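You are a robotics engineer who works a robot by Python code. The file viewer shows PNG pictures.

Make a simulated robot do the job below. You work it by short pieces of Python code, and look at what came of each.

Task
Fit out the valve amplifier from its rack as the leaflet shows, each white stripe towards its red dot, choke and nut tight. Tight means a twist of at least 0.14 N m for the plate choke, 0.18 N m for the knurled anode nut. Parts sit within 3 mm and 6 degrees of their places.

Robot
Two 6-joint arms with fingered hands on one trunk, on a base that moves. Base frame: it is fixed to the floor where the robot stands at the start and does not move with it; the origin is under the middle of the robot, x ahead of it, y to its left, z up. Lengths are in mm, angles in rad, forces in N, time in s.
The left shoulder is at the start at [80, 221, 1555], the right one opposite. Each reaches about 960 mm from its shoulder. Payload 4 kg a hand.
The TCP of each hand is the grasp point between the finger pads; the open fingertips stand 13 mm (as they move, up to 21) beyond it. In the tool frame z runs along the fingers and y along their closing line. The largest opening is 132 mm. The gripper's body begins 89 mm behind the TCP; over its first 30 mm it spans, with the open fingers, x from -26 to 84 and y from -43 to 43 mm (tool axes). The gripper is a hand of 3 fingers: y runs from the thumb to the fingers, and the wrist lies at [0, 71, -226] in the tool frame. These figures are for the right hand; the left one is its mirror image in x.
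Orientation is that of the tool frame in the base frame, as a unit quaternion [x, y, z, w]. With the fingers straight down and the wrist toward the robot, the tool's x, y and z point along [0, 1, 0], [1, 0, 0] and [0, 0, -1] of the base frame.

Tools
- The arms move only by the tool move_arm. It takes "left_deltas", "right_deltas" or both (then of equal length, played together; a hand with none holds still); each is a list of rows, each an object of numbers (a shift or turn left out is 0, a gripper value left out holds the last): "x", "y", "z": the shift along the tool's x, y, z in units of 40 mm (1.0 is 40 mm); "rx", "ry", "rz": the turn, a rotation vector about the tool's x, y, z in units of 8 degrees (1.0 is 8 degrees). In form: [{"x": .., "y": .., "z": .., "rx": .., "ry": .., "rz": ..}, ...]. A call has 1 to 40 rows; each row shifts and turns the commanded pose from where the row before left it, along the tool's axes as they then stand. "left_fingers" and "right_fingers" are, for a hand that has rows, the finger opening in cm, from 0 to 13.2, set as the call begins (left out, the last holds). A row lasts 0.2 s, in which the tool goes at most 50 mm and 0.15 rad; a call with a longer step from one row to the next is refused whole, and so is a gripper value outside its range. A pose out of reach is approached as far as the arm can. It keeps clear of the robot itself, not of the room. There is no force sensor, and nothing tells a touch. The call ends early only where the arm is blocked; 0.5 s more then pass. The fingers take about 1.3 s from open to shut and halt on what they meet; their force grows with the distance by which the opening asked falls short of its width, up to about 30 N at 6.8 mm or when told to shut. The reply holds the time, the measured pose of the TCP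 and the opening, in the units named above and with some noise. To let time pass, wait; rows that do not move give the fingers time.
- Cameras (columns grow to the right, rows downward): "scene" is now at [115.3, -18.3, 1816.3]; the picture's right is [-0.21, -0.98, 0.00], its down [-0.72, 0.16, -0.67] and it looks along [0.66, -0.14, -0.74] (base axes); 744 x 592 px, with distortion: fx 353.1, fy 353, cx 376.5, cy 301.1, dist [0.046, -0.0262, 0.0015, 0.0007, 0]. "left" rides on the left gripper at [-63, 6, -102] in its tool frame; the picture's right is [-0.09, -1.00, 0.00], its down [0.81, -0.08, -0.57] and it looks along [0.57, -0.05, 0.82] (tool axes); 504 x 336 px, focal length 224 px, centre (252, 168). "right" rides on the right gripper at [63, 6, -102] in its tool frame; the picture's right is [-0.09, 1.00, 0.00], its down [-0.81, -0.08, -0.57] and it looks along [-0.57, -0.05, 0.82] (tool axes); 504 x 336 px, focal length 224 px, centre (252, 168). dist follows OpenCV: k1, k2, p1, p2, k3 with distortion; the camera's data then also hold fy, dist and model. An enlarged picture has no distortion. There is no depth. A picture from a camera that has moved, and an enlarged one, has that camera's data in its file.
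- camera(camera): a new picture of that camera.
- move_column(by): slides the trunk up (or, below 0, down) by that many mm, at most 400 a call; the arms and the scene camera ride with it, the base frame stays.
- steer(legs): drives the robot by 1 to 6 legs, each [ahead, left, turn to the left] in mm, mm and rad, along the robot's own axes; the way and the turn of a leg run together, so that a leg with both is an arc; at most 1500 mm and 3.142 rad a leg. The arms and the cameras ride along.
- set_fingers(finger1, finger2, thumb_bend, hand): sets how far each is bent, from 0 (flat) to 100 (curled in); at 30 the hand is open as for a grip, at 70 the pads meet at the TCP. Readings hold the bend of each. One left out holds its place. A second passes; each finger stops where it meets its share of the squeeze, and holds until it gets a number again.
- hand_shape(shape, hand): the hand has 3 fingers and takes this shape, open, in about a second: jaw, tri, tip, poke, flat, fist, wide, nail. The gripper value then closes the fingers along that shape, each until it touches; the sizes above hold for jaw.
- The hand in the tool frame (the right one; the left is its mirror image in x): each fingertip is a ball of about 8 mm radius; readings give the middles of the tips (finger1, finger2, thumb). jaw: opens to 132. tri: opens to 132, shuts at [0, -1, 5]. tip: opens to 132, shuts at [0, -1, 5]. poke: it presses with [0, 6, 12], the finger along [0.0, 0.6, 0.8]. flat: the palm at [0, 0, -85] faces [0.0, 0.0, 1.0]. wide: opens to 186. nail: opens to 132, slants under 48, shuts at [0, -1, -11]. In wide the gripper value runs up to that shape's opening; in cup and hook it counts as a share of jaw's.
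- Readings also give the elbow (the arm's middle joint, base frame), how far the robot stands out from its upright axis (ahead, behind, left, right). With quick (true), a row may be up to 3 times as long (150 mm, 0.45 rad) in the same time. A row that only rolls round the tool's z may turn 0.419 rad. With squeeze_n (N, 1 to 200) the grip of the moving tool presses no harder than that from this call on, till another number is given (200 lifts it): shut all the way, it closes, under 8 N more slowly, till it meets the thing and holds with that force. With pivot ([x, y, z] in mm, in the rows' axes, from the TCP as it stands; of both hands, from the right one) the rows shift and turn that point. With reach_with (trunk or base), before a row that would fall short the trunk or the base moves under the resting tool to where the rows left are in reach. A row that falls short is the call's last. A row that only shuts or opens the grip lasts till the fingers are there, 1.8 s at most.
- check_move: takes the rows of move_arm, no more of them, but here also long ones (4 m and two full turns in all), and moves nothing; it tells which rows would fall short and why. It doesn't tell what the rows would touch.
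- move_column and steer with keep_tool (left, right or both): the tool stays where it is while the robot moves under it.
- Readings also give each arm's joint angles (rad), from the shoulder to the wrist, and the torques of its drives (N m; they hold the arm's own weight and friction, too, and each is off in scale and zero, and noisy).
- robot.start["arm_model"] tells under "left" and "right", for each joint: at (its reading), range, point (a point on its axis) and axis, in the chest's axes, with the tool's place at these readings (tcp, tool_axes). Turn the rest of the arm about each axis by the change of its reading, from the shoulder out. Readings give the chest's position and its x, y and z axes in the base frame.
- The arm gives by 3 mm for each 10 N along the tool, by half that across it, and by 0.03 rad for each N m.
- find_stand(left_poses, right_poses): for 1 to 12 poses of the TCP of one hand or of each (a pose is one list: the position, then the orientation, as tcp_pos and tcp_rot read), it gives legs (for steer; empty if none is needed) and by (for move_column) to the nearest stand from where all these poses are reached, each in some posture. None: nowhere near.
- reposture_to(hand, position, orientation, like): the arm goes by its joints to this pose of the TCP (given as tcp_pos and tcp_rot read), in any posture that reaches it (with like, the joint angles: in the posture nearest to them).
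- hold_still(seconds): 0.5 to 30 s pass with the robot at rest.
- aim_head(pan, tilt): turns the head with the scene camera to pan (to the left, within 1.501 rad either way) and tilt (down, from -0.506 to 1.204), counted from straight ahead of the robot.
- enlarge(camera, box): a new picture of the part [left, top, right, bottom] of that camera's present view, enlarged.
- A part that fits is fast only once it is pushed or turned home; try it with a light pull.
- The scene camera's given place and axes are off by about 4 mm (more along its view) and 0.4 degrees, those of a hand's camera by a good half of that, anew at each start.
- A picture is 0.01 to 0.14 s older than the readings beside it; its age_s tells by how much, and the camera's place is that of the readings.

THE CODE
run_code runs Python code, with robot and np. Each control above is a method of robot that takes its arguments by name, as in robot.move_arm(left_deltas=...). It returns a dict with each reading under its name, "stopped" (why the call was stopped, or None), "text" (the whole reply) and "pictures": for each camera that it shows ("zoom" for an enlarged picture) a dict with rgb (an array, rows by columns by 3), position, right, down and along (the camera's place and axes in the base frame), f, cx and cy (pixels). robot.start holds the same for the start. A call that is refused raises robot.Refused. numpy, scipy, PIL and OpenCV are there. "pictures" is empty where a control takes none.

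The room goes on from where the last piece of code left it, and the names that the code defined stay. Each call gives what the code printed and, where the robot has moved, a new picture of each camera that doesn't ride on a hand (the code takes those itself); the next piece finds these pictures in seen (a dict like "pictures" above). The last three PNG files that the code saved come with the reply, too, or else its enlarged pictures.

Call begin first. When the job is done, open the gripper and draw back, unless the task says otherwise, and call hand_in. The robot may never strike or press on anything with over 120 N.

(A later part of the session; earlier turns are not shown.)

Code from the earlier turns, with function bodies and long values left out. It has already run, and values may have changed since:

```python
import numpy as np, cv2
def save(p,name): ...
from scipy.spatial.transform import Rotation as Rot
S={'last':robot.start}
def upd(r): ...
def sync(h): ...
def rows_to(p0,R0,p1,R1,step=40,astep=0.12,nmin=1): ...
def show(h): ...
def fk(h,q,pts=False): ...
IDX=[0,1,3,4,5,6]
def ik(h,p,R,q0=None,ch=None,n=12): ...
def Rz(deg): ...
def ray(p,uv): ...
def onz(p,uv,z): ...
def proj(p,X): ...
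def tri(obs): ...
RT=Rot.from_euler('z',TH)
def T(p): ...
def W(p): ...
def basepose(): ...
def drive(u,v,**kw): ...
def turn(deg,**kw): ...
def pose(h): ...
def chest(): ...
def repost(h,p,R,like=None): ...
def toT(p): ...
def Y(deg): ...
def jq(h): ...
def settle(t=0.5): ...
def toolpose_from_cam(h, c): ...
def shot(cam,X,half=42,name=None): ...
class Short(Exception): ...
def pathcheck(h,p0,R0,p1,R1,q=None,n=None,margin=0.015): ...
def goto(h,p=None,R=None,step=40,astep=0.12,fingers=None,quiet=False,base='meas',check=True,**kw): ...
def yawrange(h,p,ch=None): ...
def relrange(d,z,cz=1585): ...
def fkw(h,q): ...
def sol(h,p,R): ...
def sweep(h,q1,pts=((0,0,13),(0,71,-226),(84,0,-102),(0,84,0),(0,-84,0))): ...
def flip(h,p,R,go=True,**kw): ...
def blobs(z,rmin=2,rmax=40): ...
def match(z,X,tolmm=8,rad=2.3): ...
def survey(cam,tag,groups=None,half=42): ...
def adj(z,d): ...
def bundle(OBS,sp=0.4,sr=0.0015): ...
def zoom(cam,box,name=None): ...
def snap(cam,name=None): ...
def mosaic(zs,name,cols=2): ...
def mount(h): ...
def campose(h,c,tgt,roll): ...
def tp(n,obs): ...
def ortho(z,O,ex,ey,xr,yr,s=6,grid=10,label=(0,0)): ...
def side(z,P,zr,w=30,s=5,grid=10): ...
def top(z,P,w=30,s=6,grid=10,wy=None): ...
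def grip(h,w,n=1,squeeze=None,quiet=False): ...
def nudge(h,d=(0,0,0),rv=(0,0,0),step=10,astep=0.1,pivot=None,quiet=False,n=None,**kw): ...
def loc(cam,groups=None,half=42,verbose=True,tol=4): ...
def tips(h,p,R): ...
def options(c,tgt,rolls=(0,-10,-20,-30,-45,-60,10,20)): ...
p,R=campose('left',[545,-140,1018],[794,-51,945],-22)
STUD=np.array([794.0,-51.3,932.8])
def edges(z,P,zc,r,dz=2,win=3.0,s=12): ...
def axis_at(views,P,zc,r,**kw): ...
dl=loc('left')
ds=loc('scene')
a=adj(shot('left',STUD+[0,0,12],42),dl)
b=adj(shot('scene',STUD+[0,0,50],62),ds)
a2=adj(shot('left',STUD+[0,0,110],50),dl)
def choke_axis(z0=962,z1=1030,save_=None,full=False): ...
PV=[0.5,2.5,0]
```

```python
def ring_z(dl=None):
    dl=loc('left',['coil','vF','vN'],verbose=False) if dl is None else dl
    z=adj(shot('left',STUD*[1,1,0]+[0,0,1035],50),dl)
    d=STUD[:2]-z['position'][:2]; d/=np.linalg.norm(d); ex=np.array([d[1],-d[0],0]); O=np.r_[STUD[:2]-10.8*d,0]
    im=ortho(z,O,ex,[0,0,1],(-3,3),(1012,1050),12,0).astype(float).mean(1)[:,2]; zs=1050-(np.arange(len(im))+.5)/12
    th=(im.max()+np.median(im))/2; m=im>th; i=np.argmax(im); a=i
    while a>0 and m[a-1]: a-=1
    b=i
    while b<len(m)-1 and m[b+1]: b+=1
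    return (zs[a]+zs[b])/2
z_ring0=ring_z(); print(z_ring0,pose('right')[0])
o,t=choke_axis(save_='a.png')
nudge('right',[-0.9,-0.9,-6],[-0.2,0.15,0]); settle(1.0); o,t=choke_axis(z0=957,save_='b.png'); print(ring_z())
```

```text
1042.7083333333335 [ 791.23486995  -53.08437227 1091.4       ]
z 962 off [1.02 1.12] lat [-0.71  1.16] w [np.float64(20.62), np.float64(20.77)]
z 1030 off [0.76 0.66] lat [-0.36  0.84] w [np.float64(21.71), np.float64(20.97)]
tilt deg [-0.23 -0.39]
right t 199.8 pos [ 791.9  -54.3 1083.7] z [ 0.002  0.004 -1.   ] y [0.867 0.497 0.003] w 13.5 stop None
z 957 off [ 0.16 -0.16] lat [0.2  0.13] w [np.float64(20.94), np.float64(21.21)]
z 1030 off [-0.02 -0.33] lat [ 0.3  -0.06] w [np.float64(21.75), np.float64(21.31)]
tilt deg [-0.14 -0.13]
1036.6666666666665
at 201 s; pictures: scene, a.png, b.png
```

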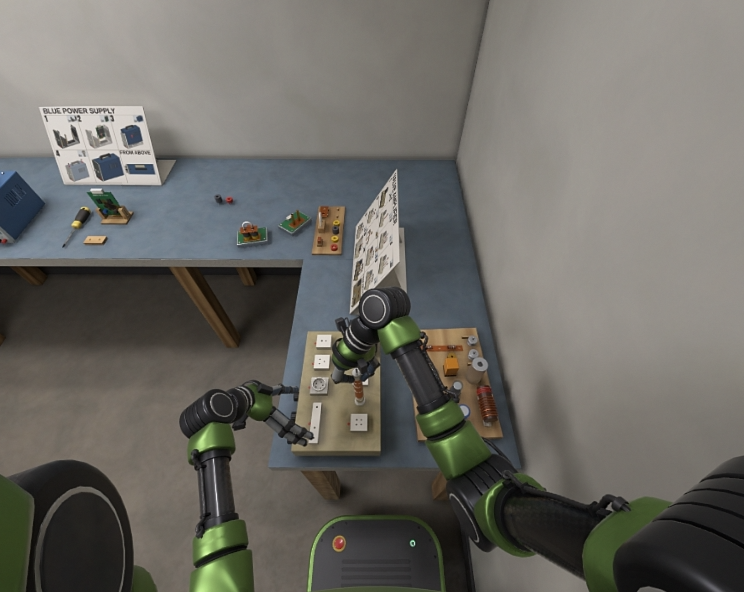

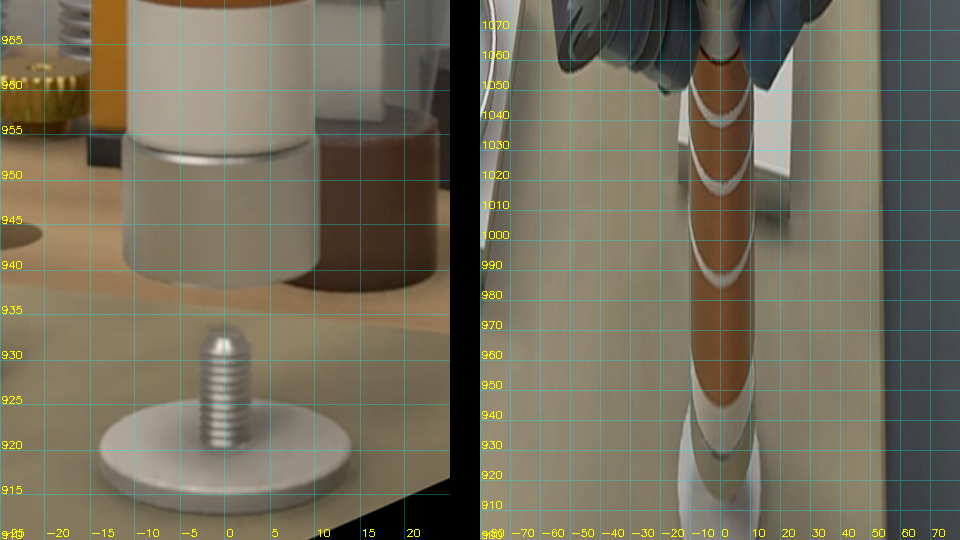

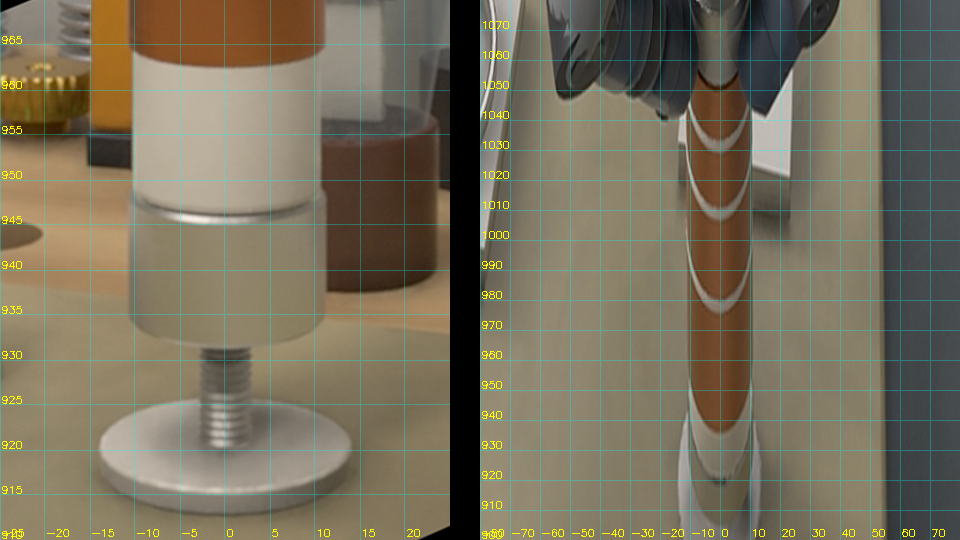

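```python
def cb(): return ring_z()-101.55
zb=cb(); zc=zb
for i in range(7):
    nudge('right',[0,0,-2],quiet=True); settle(0.5); zc-=2; zb=cb()
    print('cmd',round(zc,2),'bottom',round(zb,2),'tcp',pose('right')[0].round(1),S['last']['right_joint torques'])
    if zb-zc>1.5: break
o,t=choke_axis(z0=950,z1=1025,save_='b.png')
```

```text
cmd 933.12 bottom 932.95 tcp [ 793.4  -54.4 1082. ] [-1.09, 10.82, 0.68, 7.54, 0.72, 0.35, 0.08]
cmd 931.12 bottom 930.87 tcp [ 791.8  -54.3 1080.1] [-0.29, 11.39, 0.85, 7.43, 0.74, 0.39, -0.01]
cmd 929.12 bottom 929.7 tcp [ 792.4  -54.1 1078.9] [-0.41, 11.52, 1.35, 7.66, 0.69, 0.26, 0.01]
cmd 927.12 bottom 927.2 tcp [ 791.6  -54.  1075.5] [-0.69, 10.74, 1.54, 7.08, 0.81, 0.33, 0.03]
cmd 925.12 bottom 925.74 tcp [ 792.2  -53.9 1074.2] [-0.43, 11.56, 0.53, 7.55, 0.75, 0.13, 0.16]
cmd 923.12 bottom 925.7 tcp [ 791.8  -53.8 1073.7] [-1.01, 8.83, 0.99, 5.38, 0.52, 0.68, -0.13]
z 950 off [ 0.01 -0.02] lat [0.02 0.01] w [np.float64(20.98), np.float64(21.47)]
z 1025 off [0.17 0.14] lat [-0.08  0.19] w [np.float64(21.67), np.float64(21.51)]
tilt deg [0.12 0.12]
at 207 s; pictures: scene, b.png
```

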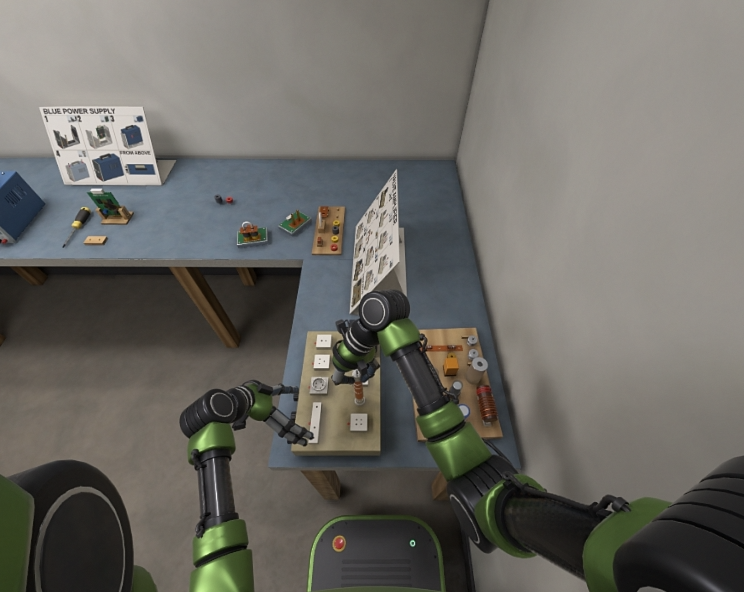

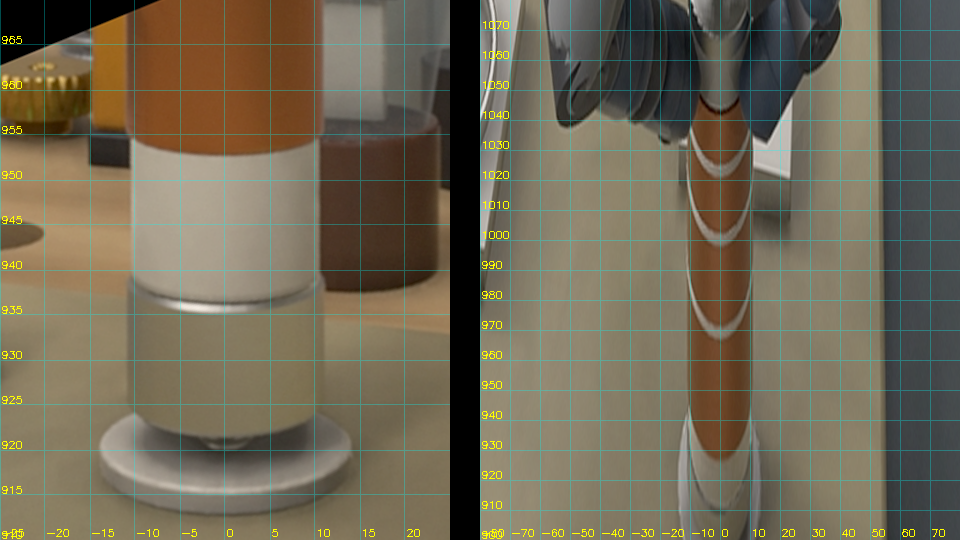

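```python
def tq(h='right',n=6):
    A=[]
    for i in range(n):
        r=upd(robot.move_arm(**{h+'_deltas':[{}]})); A.append(r[h+'_joint torques'])
    return np.mean(A,0)
def chk_top(name=None):
    p,R=pose('right'); z=shot('right',p+R.apply([0,2.5,-12]),42,name); return z
z0=chk_top(); print(tq().round(2))
nudge('right',rv=[0,0,-35],pivot=PV,astep=0.08); settle(0.5); print(cb(),tq().round(2))
nudge('right',rv=[0,0,-35],pivot=PV,astep=0.08); settle(0.5); print(cb(),tq().round(2))
z1=chk_top(); mosaic([z0,z1],'a.png')
o,t=choke_axis(z0=950,z1=1010,save_='b.png')
```

```text
[-1.22  9.16  1.24  5.29  0.5   0.62 -0.16]
right t 211.1 pos [ 792.1  -52.1 1075.1] z [ 0.005  0.003 -1.   ] y [ 0.996 -0.087  0.005] w 13.9 stop None
925.6166666666666 [-1.18  6.97  0.98  5.58  0.46 -0.04  0.22]
right t 215.7 pos [ 791.3  -49.8 1074.8] z [-0.001 -0.003 -1.   ] y [ 0.766 -0.642  0.001] w 13.9 stop None
925.5333333333335 [-0.51  6.21  1.05  5.86  0.15  0.29  0.04]
z 950 off [ 0.02 -0.05] lat [0.05 0.01] w [np.float64(20.98), np.float64(21.35)]
z 1010 off [2.91 0.9 ] lat [0.13 3.01] w [np.float64(21.92), np.float64(21.64)]
tilt deg [2.77 0.91]
at 218 s; pictures: scene, a.png, b.png
```

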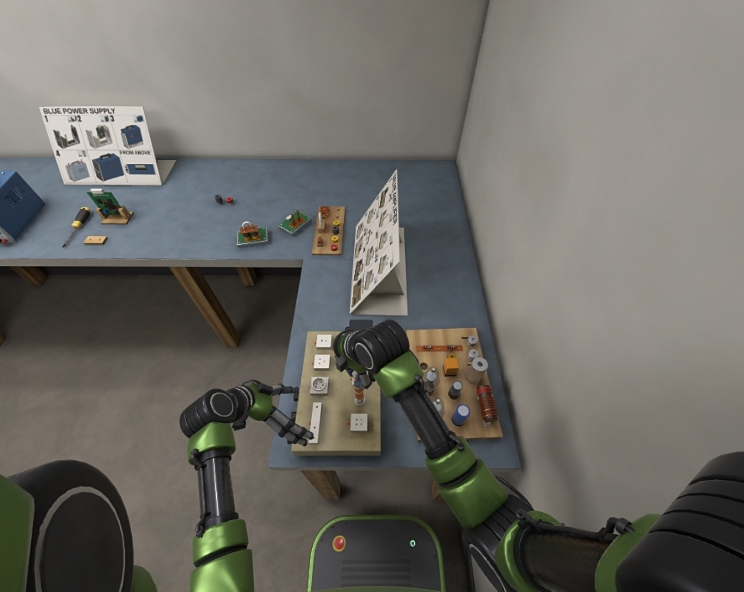

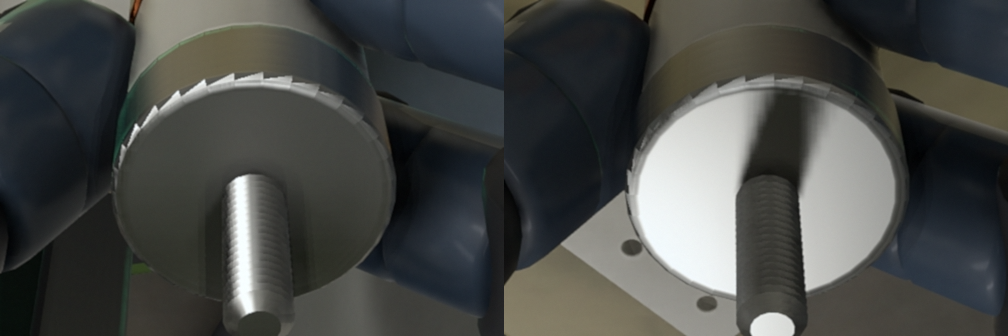

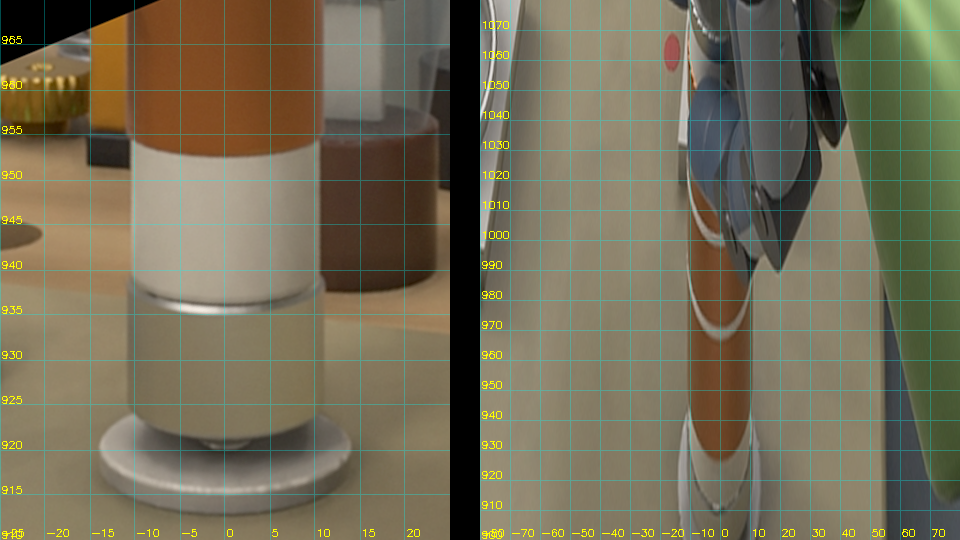

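```python
for i in range(3):
    nudge('right',[0,0,1.7],quiet=True); settle(0.5); print(round(cb(),2),pose('right')[0].round(1),tq().round(2))
nudge('right',[0,0,-3.0],quiet=True); settle(0.5); print(round(cb(),2),pose('right')[0].round(1),tq().round(2))
```

```text
925.53 [ 791.3  -50.  1074.9] [-1.18  6.03  0.98  6.19  0.35 -0.06  0.14]
925.53 [ 791.4  -49.9 1075.2] [-0.26  9.25  1.    8.71  0.11  0.72 -0.  ]
925.58 [ 790.5  -50.7 1073.8] [-0.2  10.69  1.26 10.28  0.05  1.11 -0.06]
925.58 [ 790.5  -50.9 1073.6] [-0.96  7.64  1.06  7.6   0.33  0.26  0.11]
at 229 s; pictures: scene, 976_zoom.png, 978_zoom.png, 980_zoom.png
```

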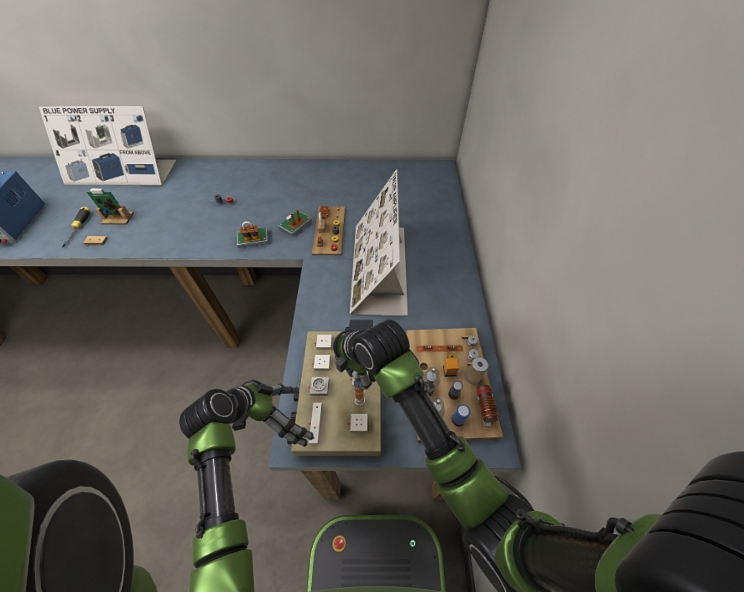

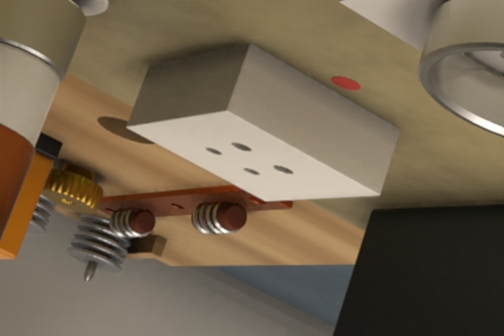

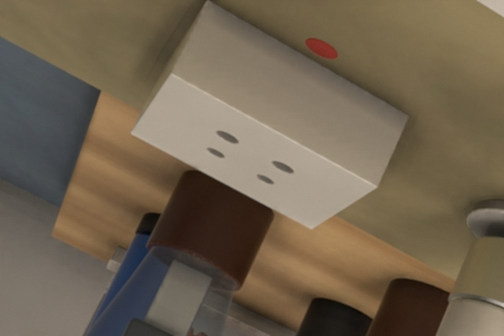

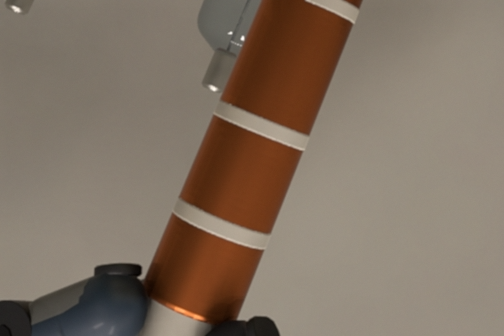

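```python
def yaw(h='right'):
    v=pose(h)[1].apply([0,1,0]); return np.degrees(np.arctan2(v[1],v[0]))
DL=loc('left',['coil','vF','vN'])
def cb(): return ring_z(DL)-101.55
def stroke(ang=76,sq=12,op=34,zgoal=None,pv=None,ax=None,verbose=True):
    pv=PV if pv is None else pv; ax=STUD if ax is None else ax
    grip('right',op,quiet=True)
    nudge('right',rv=[0,0,ang],pivot=pv,astep=0.14,quiet=True)
    p,R=pose('right'); e=np.r_[ax[:2]-(p+R.apply(pv))[:2],0 if zgoal is None else zgoal-p[2]]
    if np.linalg.norm(e)>1.3: nudge('right',e*0.7,quiet=True)
    grip('right',0,squeeze=sq,quiet=True); w=S['last']['right_grip_width']
    nudge('right',d=[0,0,-ang/360*1.0],rv=[0,0,-ang],pivot=pv,astep=0.1,quiet=True)
    return e,w
grip('right',34); nudge('right',rv=[0,0,-1],pivot=PV); print(cb())
import time; t0=time.time()
for i in range(4):
    e,w=stroke(); print(i,'e',e.round(1),'w',w,'bottom',round(cb(),2),'yaw',round(yaw(),1),pose('right')[0].round(1),S['last']['right_joint torques'])
print(time.time()-t0)
o,t=choke_axis(z0=950,z1=985,save_='b.png')
```

```text
left holes {'coil': 3, 'vF': 4, 'vN': 4} err [0.14 0.35] d [ 1.4297  1.6464 -0.5269 -0.0001 -0.0021 -0.0006]
w 35.2 bend [60.0, 60.0, 60.0] tips [[12.1, 25.4, 5.3], [-11.7, 25.3, 5.4], [-0.5, -26.0, 4.3]] None
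right t 231.0 pos [ 792.6  -49.5 1073.9] z [ 0.001 -0.006 -1.   ] y [ 0.752 -0.659  0.005] w 34.1 stop None
925.4916666666666
0 e [0.1 0.7 0. ] w 14.6 bottom 925.37 yaw -40.9 [ 791.9  -51.6 1073.8] [0.71, 9.55, 1.06, 9.53, -0.56, 0.71, -0.32]
1 e [0.7 0.2 0. ] w 13.7 bottom 946.91 yaw -41.1 [ 790.9  -49.7 1073.3] [-1.73, 7.7, 1.67, 7.94, 0.24, 0.12, 0.21]
2 e [1.  0.9 0. ] w 13.0 bottom 946.78 yaw -40.9 [ 790.7  -49.9 1073.6] [-0.3, 5.78, 1.42, 6.39, -0.46, 0.19, -0.19]
3 e [-0.8  0.8  0. ] w 12.6 bottom 946.7 yaw -41.3 [ 790.3  -51.1 1073.9] [-0.03, 7.44, 0.64, 8.13, -0.5, 0.59, -0.12]
30.714669227600098
z 950 off [ 0.18 -0.  ] lat [0.06 0.17] w [np.float64(20.95), np.float64(21.52)]
z 985 off [0.89 0.16] lat [0.15 0.91] w [np.float64(21.92), np.float64(20.8)]
tilt deg [1.18 0.27]
at 265 s; pictures: scene, b.png
```

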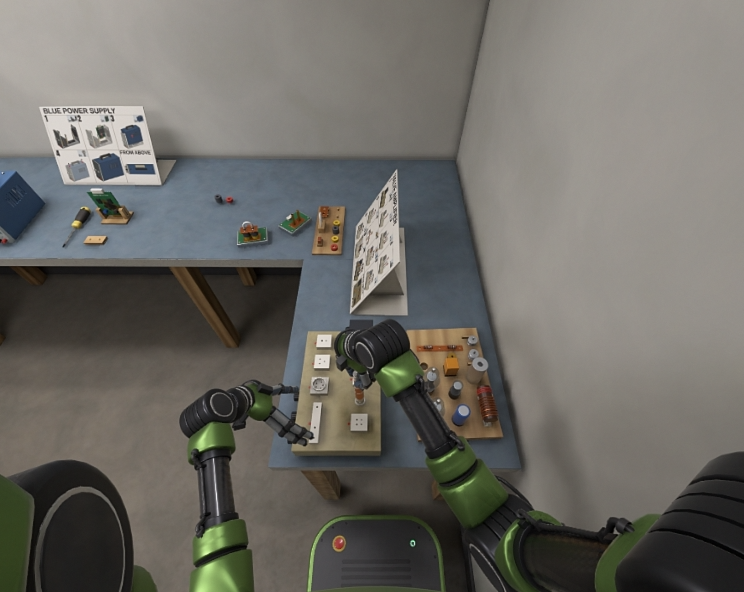

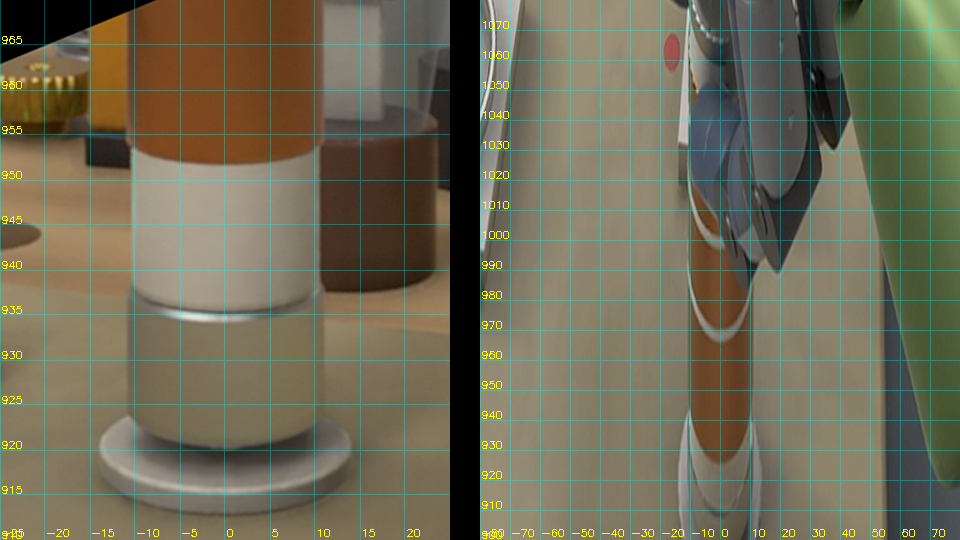

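```python
def ring_z(dl=None,lo=1016,hi=1036):
    dl=loc('left',['coil','vF','vN'],verbose=False) if dl is None else dl
    z=adj(shot('left',STUD*[1,1,0]+[0,0,1025],42),dl)
    d=STUD[:2]-z['position'][:2]; d/=np.linalg.norm(d); ex=np.array([d[1],-d[0],0]); O=np.r_[STUD[:2]-10.8*d,0]
    im=ortho(z,O,ex,[0,0,1],(-3,3),(lo,hi),12,0).astype(float).mean(1)[:,2]; zs=hi-(np.arange(len(im))+.5)/12
    w=np.clip((im-np.median(im))/(im.max()-np.median(im)),0.25,0.75)-0.25
    return (zs*w).sum()/w.sum()
def cb(): return ring_z()-101.55
zb=cb(); print(zb)
for i in range(16):
    e,w=stroke(); z2=cb(); print(i,'e',e.round(1),'w',w,'bottom',round(z2,2),round(z2-zb,2),'yaw',round(yaw(),1),pose('right')[0].round(1),S['last']['right_joint torques']); zb=z2
    if zb<921.6: break
o,t=choke_axis(z0=950,z1=985,save_='b.png')
```

```text
924.7301414560611
0 e [ 0.7 -0.6  0. ] w 13.5 bottom 924.52 -0.21 yaw -41.2 [ 792.2  -49.  1074.2] [-0.2, 7.92, 1.24, 7.29, -0.33, 0.37, -0.21]
1 e [ 0.7 -0.4  0. ] w 13.0 bottom 924.31 -0.21 yaw -41.1 [ 792.8  -50.7 1073.9] [-0.62, 7.79, 0.64, 7.88, 0.08, 0.66, -0.05]
2 e [-1.5  1.1  0. ] w 14.0 bottom 924.09 -0.22 yaw -41.3 [ 792.8  -50.  1072.4] [-1.15, 9.24, 0.56, 8.06, 0.45, 1.38, 0.05]
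3 e [ 1.4 -0.3  0. ] w 14.0 bottom 923.89 -0.2 yaw -41.2 [ 792.3  -48.9 1072.7] [-1.49, 10.84, 1.61, 8.66, 0.35, 1.44, -0.02]
4 e [-1.5 -0.3  0. ] w 13.8 bottom 923.68 -0.21 yaw -41.4 [ 791.4  -50.2 1072.1] [-1.56, 8.17, 1.67, 7.25, 0.84, 0.53, 0.36]
5 e [ 1.3 -0.2  0. ] w 13.4 bottom 923.47 -0.21 yaw -41.3 [ 792.9  -50.9 1073.6] [-1.5, 8.53, 0.81, 7.08, 0.73, 0.76, 0.07]
6 e [ 0.8 -2.   0. ] w 13.0 bottom 923.29 -0.18 yaw -41.2 [ 792.3  -50.9 1074.2] [-0.09, 6.79, 0.66, 7.85, -0.52, 0.63, -0.17]
7 e [-1.5  0.6  0. ] w 13.2 bottom 923.08 -0.21 yaw -41.4 [ 789.5  -51.5 1073.3] [-0.08, 7.24, 1.23, 7.21, -0.47, 0.29, -0.13]
8 e [ 0.2 -0.   0. ] w 13.1 bottom 922.86 -0.22 yaw -41.4 [ 790.9  -49.2 1074. ] [-0.83, 7.62, 0.87, 7.84, 0.1, 0.6, 0.09]
9 e [-0.6  0.7  0. ] w 12.5 bottom 922.65 -0.21 yaw -41.3 [ 791.2  -50.9 1073.3] [-0.41, 7.76, 1.08, 7.88, -0.02, 0.55, 0.0]
10 e [-0.2  1.   0. ] w 14.8 bottom 922.46 -0.19 yaw -41.6 [ 790.4  -51.3 1074. ] [0.35, 7.56, 0.75, 6.88, -0.38, 0.23, -0.08]
11 e [1.4 2.  0. ] w 15.3 bottom 922.25 -0.21 yaw -41.3 [ 791.2  -50.1 1073.7] [-0.77, 7.61, 0.66, 8.42, -0.02, 0.57, 0.12]
12 e [-0.8 -0.9  0. ] w 17.3 bottom 922.05 -0.2 yaw -41.2 [ 791.5  -51.3 1074.2] [-0.74, 10.09, 0.46, 8.61, 0.11, 1.73, -0.21]
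13 e [-1.6 -1.3  0. ] w 15.9 bottom 921.85 -0.2 yaw -41.3 [ 791.5  -50.9 1073.4] [-0.92, 7.83, 0.75, 8.17, 0.09, 0.65, 0.03]
14 e [0.1 0.3 0. ] w 15.5 bottom 921.73 -0.12 yaw -41.1 [ 792.5  -48.6 1073.9] [-3.71, 7.37, 0.4, 7.28, 1.52, 0.24, 0.77]
15 e [0.6 1.1 0. ] w 12.5 bottom 921.72 -0.01 yaw -40.8 [ 794.6  -47.1 1073.3] [-4.74, 5.5, 1.24, 7.79, 2.33, -0.57, 1.2]
z 950 off [ 0.02 -0.07] lat [0.07 0.01] w [np.float64(21.0), np.float64(21.8)]
z 985 off [ 0.13 -0.16] lat [0.19 0.11] w [np.float64(21.92), np.float64(20.73)]
tilt deg [ 0.18 -0.14]
at 407 s; pictures: scene, b.png
```

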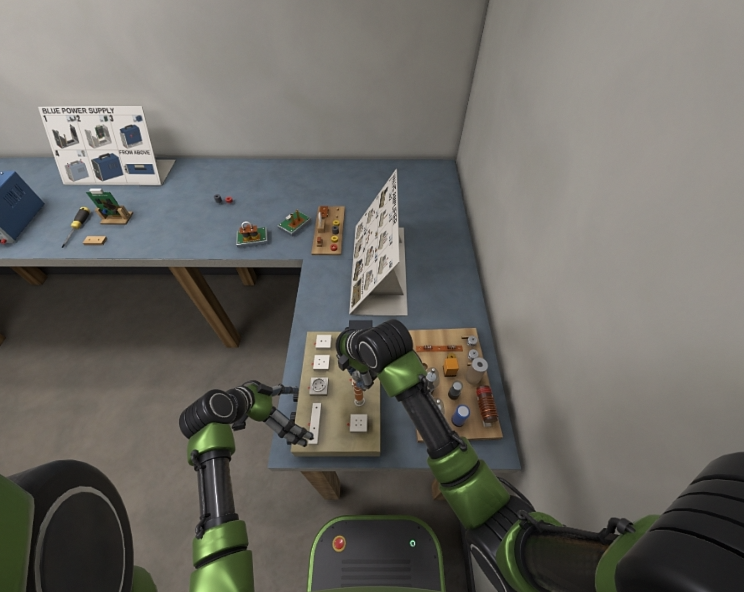

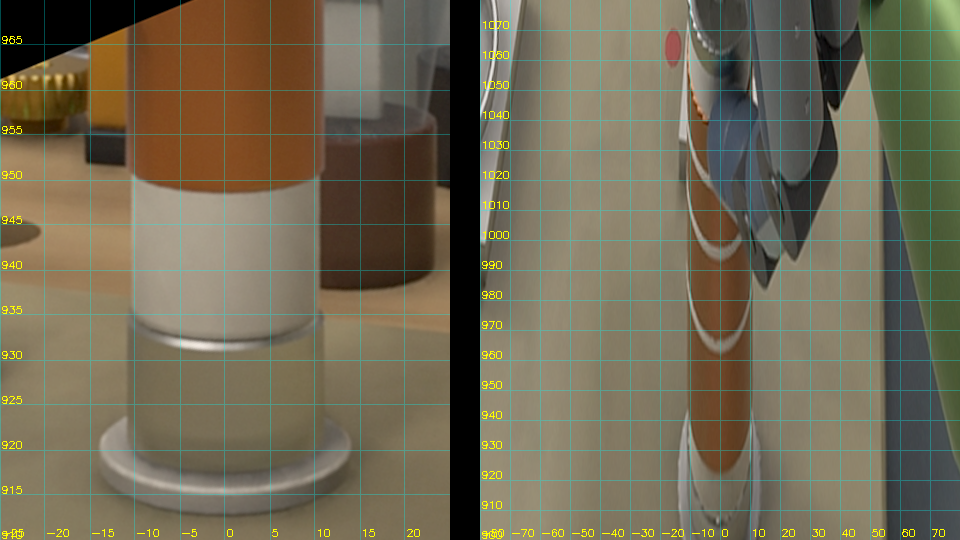

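```python
def jac(h,q,pt=None):
    cp,cR=chest(); p,R=fk(h,q); c=p if pt is None else p+R@np.array(pt,float); J=[]
    for i in IDX:
        q2=np.array(q,float); q2[i]+=1e-5; p2,R2=fk(h,q2); c2=p2 if pt is None else p2+R2@np.array(pt,float)
        J.append(np.r_[cR@(c2-c)/1e-5/1000,cR@Rot.from_matrix(R2@R.T).as_rotvec()/1e-5])
    return np.array(J)
t1=tq(n=15); p1=pose('right'); zz1=chk_top()
grip('right',34); settle(0.5); t0_=tq(n=15); p0=pose('right'); zz0=chk_top()
print(t1.round(2),t0_.round(2)); J=jac('right',jq('right'),PV); print(J.round(3))
print('wrench by hand',np.linalg.solve(J,(t1-t0_)[IDX]).round(2), 'give',(p1[0]-p0[0]).round(2),(p1[1]*p0[1].inv()).as_rotvec().round(4))
ds=loc('scene'); dl=loc('left'); print(cb())
mosaic([zz1,zz0],'a.png')
```

```text
w 34.5 bend [60.0, 59.0, 60.0] tips [[11.6, 24.9, 4.7], [-11.9, 25.7, 4.9], [-0.2, -25.2, 4.0]] None
[-5.96  4.98  1.1   6.92  2.88 -0.99  1.47] [-0.67  8.16  1.02  7.08  0.31  0.72  0.02]
[[ 0.355  0.266  0.001  0.001  0.003 -1.   ]
 [-0.284  0.422  0.444  0.831  0.556  0.002]
 [-0.076  0.111  0.399  0.831  0.556  0.002]
 [-0.189 -0.137  0.021 -0.518  0.773  0.367]
 [-0.128  0.184  0.067  0.776  0.605 -0.18 ]
 [-0.061 -0.07   0.002 -0.5    0.416 -0.759]]
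wrench by hand [ -5.65 -13.89   2.7    0.09  -0.34  -0.41] give [ 2.88  3.86 -1.4 ] [ 0.0065 -0.0031  0.0044]
scene holes {'cap': 2, 'relay': 3, 'drv': 4, 'coil': 1, 'vN': 4} err [0.12 0.36] d [ 0.0761  0.0774 -0.356   0.0003 -0.     -0.    ]
left holes {'coil': 3, 'vF': 4, 'vN': 4} err [0.22 0.4 ] d [ 0.4644  0.4002  0.5342 -0.0019 -0.0002 -0.0007]
921.7341340584762
at 418 s; pictures: scene, a.png
```

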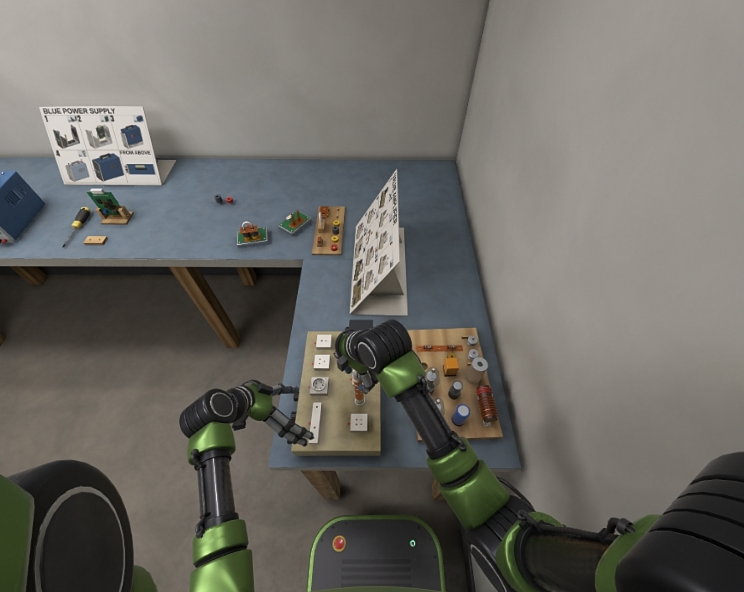

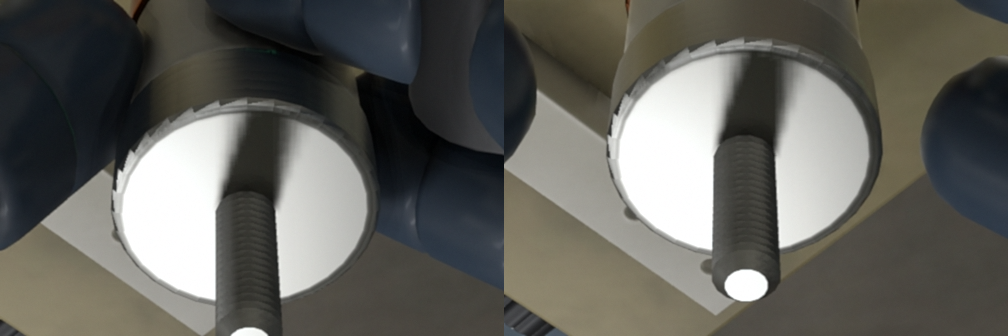

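```python
def twist_test(sq,steps=4,da=4,op=34,pv=None,height=None):
    pv=PV if pv is None else pv
    def run():
        out=[]
        for i in range(steps):
            nudge('right',rv=[0,0,-da],pivot=pv,quiet=True); out.append(tq(n=10))
        return np.array(out)
    nudge('right',rv=[0,0,4],pivot=pv,quiet=True); nudge('right',rv=[0,0,-4],pivot=pv,quiet=True)
    base=run(); nudge('right',rv=[0,0,da*steps+4],pivot=pv,quiet=True); nudge('right',rv=[0,0,-4],pivot=pv,quiet=True)
    h0=height() if height else 0
    grip('right',0,squeeze=sq); ld=run(); J=jac('right',jq('right'),pv)
    for a,b in zip(ld,base): print('wrench',np.linalg.solve(J,(a-b)[IDX]).round(2))
    print('tips',S['last']['right_fingertips'])
    grip('right',op,quiet=True); settle(0.5)
    if height: print('height',round(h0,3),'->',round(height(),3))
nudge('right',rv=[0,0,50],pivot=PV); p,R=pose('right'); print(STUD-(p+R.apply(PV)))
twist_test(16,height=cb)
o,t=choke_axis(z0=950,z1=1010,save_='b.png')
```

```text
right t 420.6 pos [ 791.   -53.6 1074.8] z [ 0.001 -0.03  -1.   ] y [ 0.989  0.151 -0.003] w 34.5 stop None
[   0.5625907     1.46314197 -141.97639748]
w 14.8 bend [66.0, 67.0, 65.0] tips [[11.4, 15.0, 5.6], [-11.9, 12.9, 5.0], [0.4, -15.5, 3.3]] None
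wrench [ 1.21  0.42  6.44  0.05  0.2  -0.07]
wrench [-1.12 -1.12  4.13  0.34  0.15 -0.28]
wrench [-1.22 -0.28  5.28  0.16  0.14 -0.27]
wrench [-1.89 -1.25  3.95  0.13 -0.   -0.29]
tips [[12.1, 13.9, 3.6], [-11.9, 13.4, 5.4], [0.4, -15.5, 3.3]]
height 921.732 -> 921.735
z 950 off [ 0.01 -0.05] lat [0.05 0.  ] w [np.float64(20.98), np.float64(21.65)]
z 1010 off [0.52 0.21] lat [-0.02  0.54] w [np.float64(21.73), np.float64(21.24)]
tilt deg [0.48 0.25]
at 458 s; pictures: scene, b.png
```

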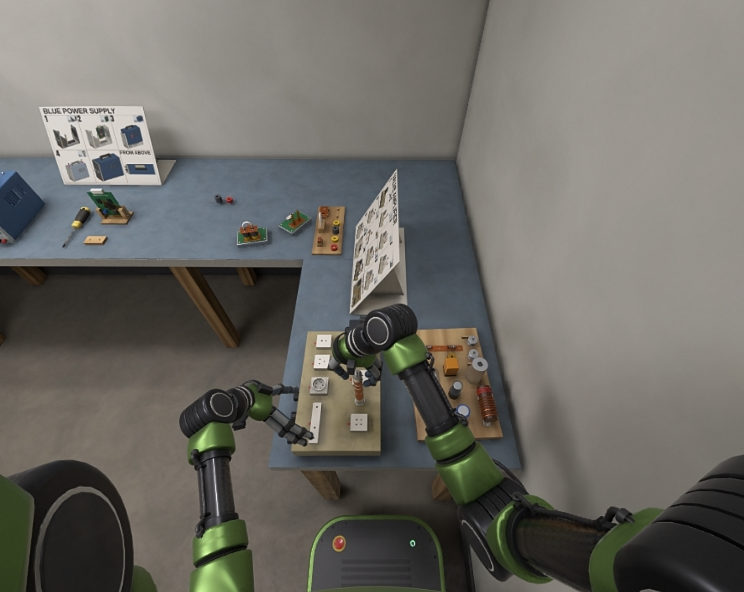

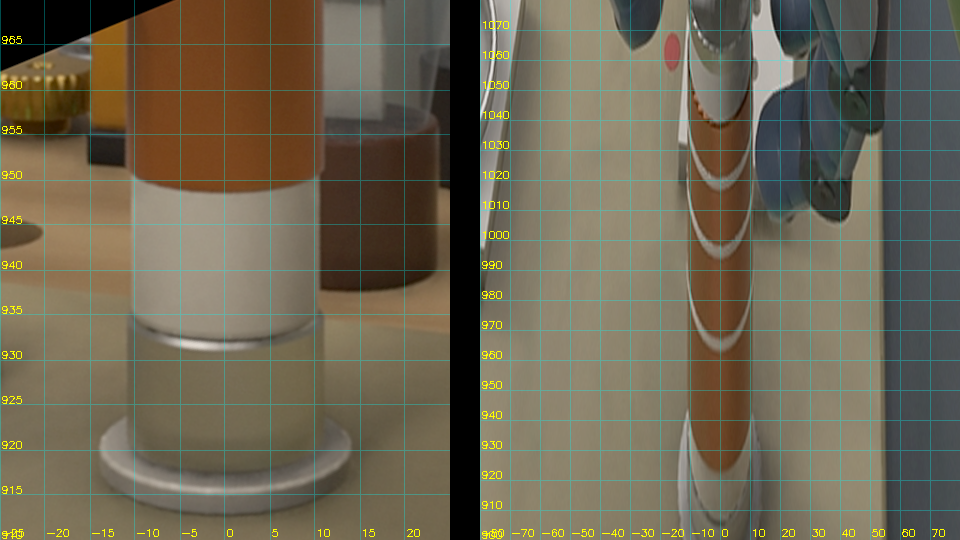

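```python
grip('right',50); nudge('right',[0,0,55],step=15); goto('right',[860,-140,1150],Y(-25)); settle(0.5)
SC2=adj(shot('scene',[745,40,950],75),loc('scene')); LL=adj(shot('left',[790,110,970],80),loc('left'))
mosaic([SC2,LL],'a.png')
```

```text
w 50.4 bend [55.0, 55.0, 55.0] tips [[11.8, 33.2, 4.9], [-12.2, 33.3, 5.0], [0.2, -34.5, 3.7]] None
right t 460.4 pos [ 791.8  -51.5 1129.7] z [-0.006 -0.027 -1.   ] y [ 0.992 -0.124 -0.003] w 50.1 stop None
right t 461.7 pos [ 861.6 -143.9 1148.8] z [ 0.004  0.001 -1.   ] y [ 0.902 -0.431  0.004] w 50.1 stop None
scene holes {'cap': 2, 'relay': 3, 'drv': 4, 'coil': 1, 'vN': 4} err [0.12 0.29] d [ 0.03    0.1665 -0.1189  0.0001  0.      0.0003]
left holes {'drv': 2, 'coil': 3, 'vF': 4, 'vN': 4} err [0.15 0.28] d [ 0.4666  0.4263  0.5373 -0.0017 -0.     -0.0005]
at 462 s; pictures: scene, a.png
```

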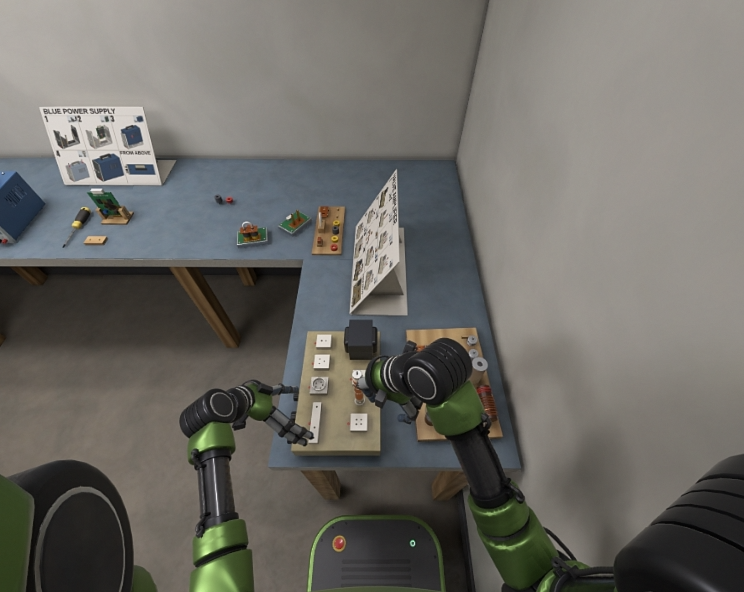

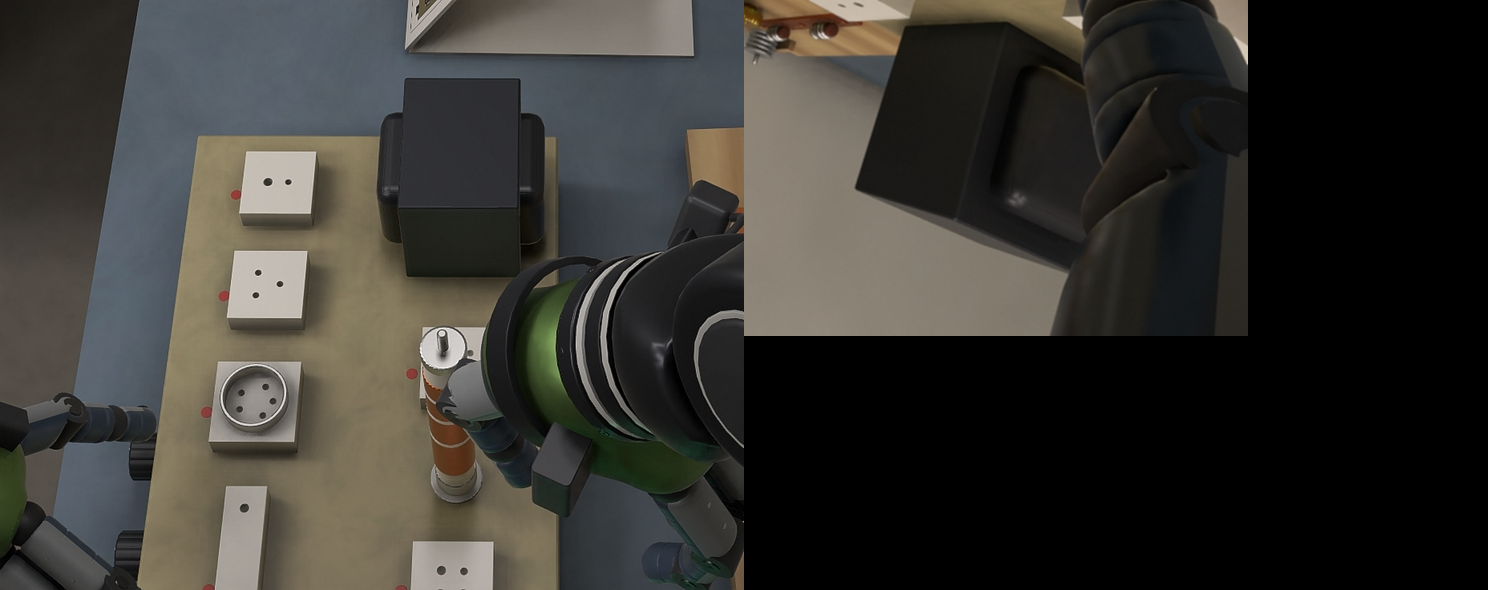

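```python
X=tp('trafo',[(SC2,(398,208)),(LL,(212,219))]); print(onz(SC2,(521,79),X[2]).round(),onz(SC2,(378,190),X[2]-15).round(),onz(SC2,(197,136),918).round(),onz(SC2,(558,137),918).round(), onz(SC2,(407,52),850).round(), onz(SC2,(694,56),850).round())
OB={'wall':('box',[1205,-2000,0],[1400,2000,3000]),'table':('box',[565,-200,800],[1220,1200,851]),
 'chassis':('box',[645,-178,850],[845,160,918.5]),'knobs':('box',[622,-155,865],[650,-15,900]),
 'trafo':('box',[765,68,918],[827,148,X[2]+1]),'bells':('box',[748,78,918],[843,138,X[2]-8]),
 'socks':('box',[661,-162,918],[708,144,934]),'socks2':('box',[772,-134,918],[816,31,934]),'ring':('cyl',[684.5,-14.2],19,934,947),
 'choke':('cyl',[794,-51.3],11,920,1084),'chokestud':('cyl',[794,-51.3],2.5,1084,1099),
 'rack':('box',[930,-150,850],[1165,195,884]),'leaflet':('box',[730,240,850],[960,760,1120]),
 'valve1':('cyl',[980.1,-9],25,884,1010),'valve1t':('cyl',[980.1,-9],5,1010,1027),'valve2':('cyl',[984.4,-89.3],25,884,1010),'valve2t':('cyl',[984.4,-89.3],5,1010,1027),
 'cap':('cyl',[1056,-87.5],18,884,960),'drv':('cyl',[1052.6,-19.2],15,884,965),'relay':('box',[1030,28,884],[1069,68,936]),
 'can':('cyl',[1114.6,31],20,884,975),'coil':('box',[1098,-115,884],[1142,-10,945]),'ac1':('cyl',[1129.5,145.6],13,884,912),'ac2':('cyl',[1125,99],13,884,912),
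 'nut':('cyl',[1060,91],13.5,884,899),'strap':('box',[958,113,884],[1100,136,897])}
def sdist(ob,P):
    if ob[0]=='box':
        lo,hi=np.array(ob[1]),np.array(ob[2]); q=np.maximum(lo-P,P-hi); return np.linalg.norm(np.maximum(q,0),axis=-1)+np.minimum(q.max(-1),0)
    q=np.stack([np.linalg.norm(P[...,:2]-np.array(ob[1]),axis=-1)-ob[2],np.maximum(ob[3]-P[...,2],P[...,2]-ob[4])],-1)
    return np.linalg.norm(np.maximum(q,0),axis=-1)+np.minimum(q.max(-1),0)
def handsph(h,w,shape='jaw'):
    s=1 if h=='right' else -1; L=[]
    if shape=='nail':
        ff=[(w/2+8,-11,8.5),(w/2+31,-18,9.5),(min(55+w*.17,70),-50,11),(31,-93,12)]; th=[(-w/2-8,-12,9),(-w/2-23,-28,9.5),(-min(56+w*.25,70),-51,11),(-31,-93,12)]
    else:
        ff=[(w/2+8,5,9),(24+w*.47 if w>60 else w/2+25,-11,9.5),(min(44+w*.3,72),-45,11),(31,-93,12)]; th=[(-w/2-8,4,9),(-(w*.4+22),-15,9.5),(-min(43+w*.3,72),-45,11),(-31,-93,12)]
    for nm,xs,ch in [('finger',(12,-12),ff),('thumb',(0,),th)]:
        for x in xs:
            for a,b in zip(ch[:-1],ch[1:]):
                for t in (0,.33,.67): v=np.array(a)*(1-t)+np.array(b)*t; L.append((nm,x,v[0],v[1],v[2]))
    L+=[('palm',0,-18,-112,28),('palm',0,18,-112,28),('palm',0,0,-135,46),('neck',0,28,-172,48),('wrist',0,71,-226,66),('cam',63*s,6,-108,22),('cam',45*s,6,-128,22),('box',-55*s,0,-150,24)]
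    return [l[0] for l in L],np.array([l[1:4] for l in L],float),np.array([l[4] for l in L],float)
HELD={'right':None,'left':None}
def spheres(h,p,R,w=None,q=None,shape=None):
    w=S['last'][h+'_grip_width'] if w is None else w
    nm,P,r=handsph(h,w,shape or S['last'][h+'_shape'])
    if HELD[h] is not None:
        H=np.array(HELD[h],float); nm=nm+['held']*len(H); P=np.r_[P,H[:,:3]]; r=np.r_[r,H[:,3]]
    P=p+R.apply(P)
    if q is not None:
        cp,cR=chest(); _,_,JP=fk(h,q,True); e=cR@JP[3]+cp; wv=cR@JP[5]+cp
        for t in np.linspace(0,1,7): nm=nm+['forearm']; P=np.r_[P,[e+(wv-e)*t]]; r=np.r_[r,62 if t<.3 else 48]
    return nm,P,r
def clear(h,p,R,w=None,q=None,skip=(),shape=None,other=True):
    nm,P,r=spheres(h,p,R,w,q,shape); out={}
    for k,ob in OB.items():
        if k in skip: continue
        d=sdist(ob,P)-r; i=d.argmin(); out[k]=(d[i],nm[i])
    if other:
        o='left' if h=='right' else 'right'; n2,P2,r2=spheres(o,*pose(o),q=jq(o)); D=np.linalg.norm(P[:,None]-P2[None],axis=2)-r[:,None]-r2[None]; i,j=np.unravel_index(D.argmin(),D.shape); out['other']=(D[i,j],nm[i]+'/'+n2[j])
    return out
def merge(outs,n=4):
    m={}
    for o in outs:
        for k,v in o.items():
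            if k not in m or v[0]<m[k][0]: m[k]=v
    return [(k,v[1],int(round(v[0]))) for k,v in sorted(m.items(),key=lambda kv:kv[1][0])[:n]]
def plan(h,way,w=None,skip=(),start=None,shape=None,verbose=True):
    """way: list of (p,R) straight legs or ('j',p,R) joint legs; returns least clearance"""
    p0,R0=pose(h) if start is None else start[:2]; q=np.array(jq(h) if start is None else start[2]); worst=1e9
    for leg in way:
        outs=[]
        if isinstance(leg[0],str):
            p1,R1=np.array(leg[1],float),leg[2]; q1=sol(h,p1,R1)
            for t in np.linspace(0,1,31): qq=q+(q1-q)*t; outs.append(clear(h,*fkw(h,qq),w,qq,skip,shape))
            q=q1
        else:
            p1,R1=np.array(leg[0],float),leg[1]; rv=(R0.inv()*R1).as_rotvec(); n=max(2,int(np.linalg.norm(p1-p0)/12),int(np.linalg.norm(rv)/0.12))
            for t in np.linspace(0,1,n+1)[1:]:
                p=p0+(p1-p0)*t; R=R0*Rot.from_rotvec(rv*t); s=ik(h,p,R,q0=q)
                if not s or s[0][3]<0.3: print('  unreachable at',round(t,2),'to',p1.round(),q.round(2)); return -1e9
                q=s[0]; outs.append(clear(h,p,R,w,q,skip,shape))
        m=merge(outs); worst=min(worst,m[0][2])
        if verbose: print(' ',p1.round(),q.round(2),m)
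        p0,R0=p1,R1
    return worst
def run(h,way,need=8,step=30,**kw):
    c=plan(h,way,**kw)
    if c<need: raise Short('clearance %s'%c)
    for leg in way:
        if isinstance(leg[0],str): 
            q=sol(h,np.array(leg[1],float),leg[2]); r=upd(robot.reposture_to(hand=h,position=[float(v) for v in W(leg[1])],orientation=[float(v) for v in (RT*leg[2]).as_quat()],like=[float(v) for v in q]))
            if r['stopped']: raise Short(r['stopped'])
        else: goto(h,leg[0],leg[1],step=leg[2] if len(leg)>2 else step,quiet=True,check=False)
    show(h)
V1P=np.array([980.1,-9.0]); R=Y(195); pk=np.r_[V1P,0]-R.apply([0,1.8,0])
way=[([930,-230,1150],Y(-30)),('j',[960,-230,1150],Y(240)),(pk+[0,0,1110],Y(220)),(pk+[0,0,1050],R)]
plan('right',way+[(pk+[0,0,998],R)],w=55)
```

```text
trafo [ 761.5   68.4 1000.8] [0.24, 0.24]
[ 827.  151. 1001.] [749.  87. 986.] [629. 162. 918.] [849. 162. 918.] [748. 269. 850.] [942. 267. 850.]
  unreachable at 0.89 to [ 930. -230. 1150.] [-0.45 -0.44  0.    2.56  0.38 -1.52  2.63]
at 462 s; pictures: none, as the robot has not moved
```

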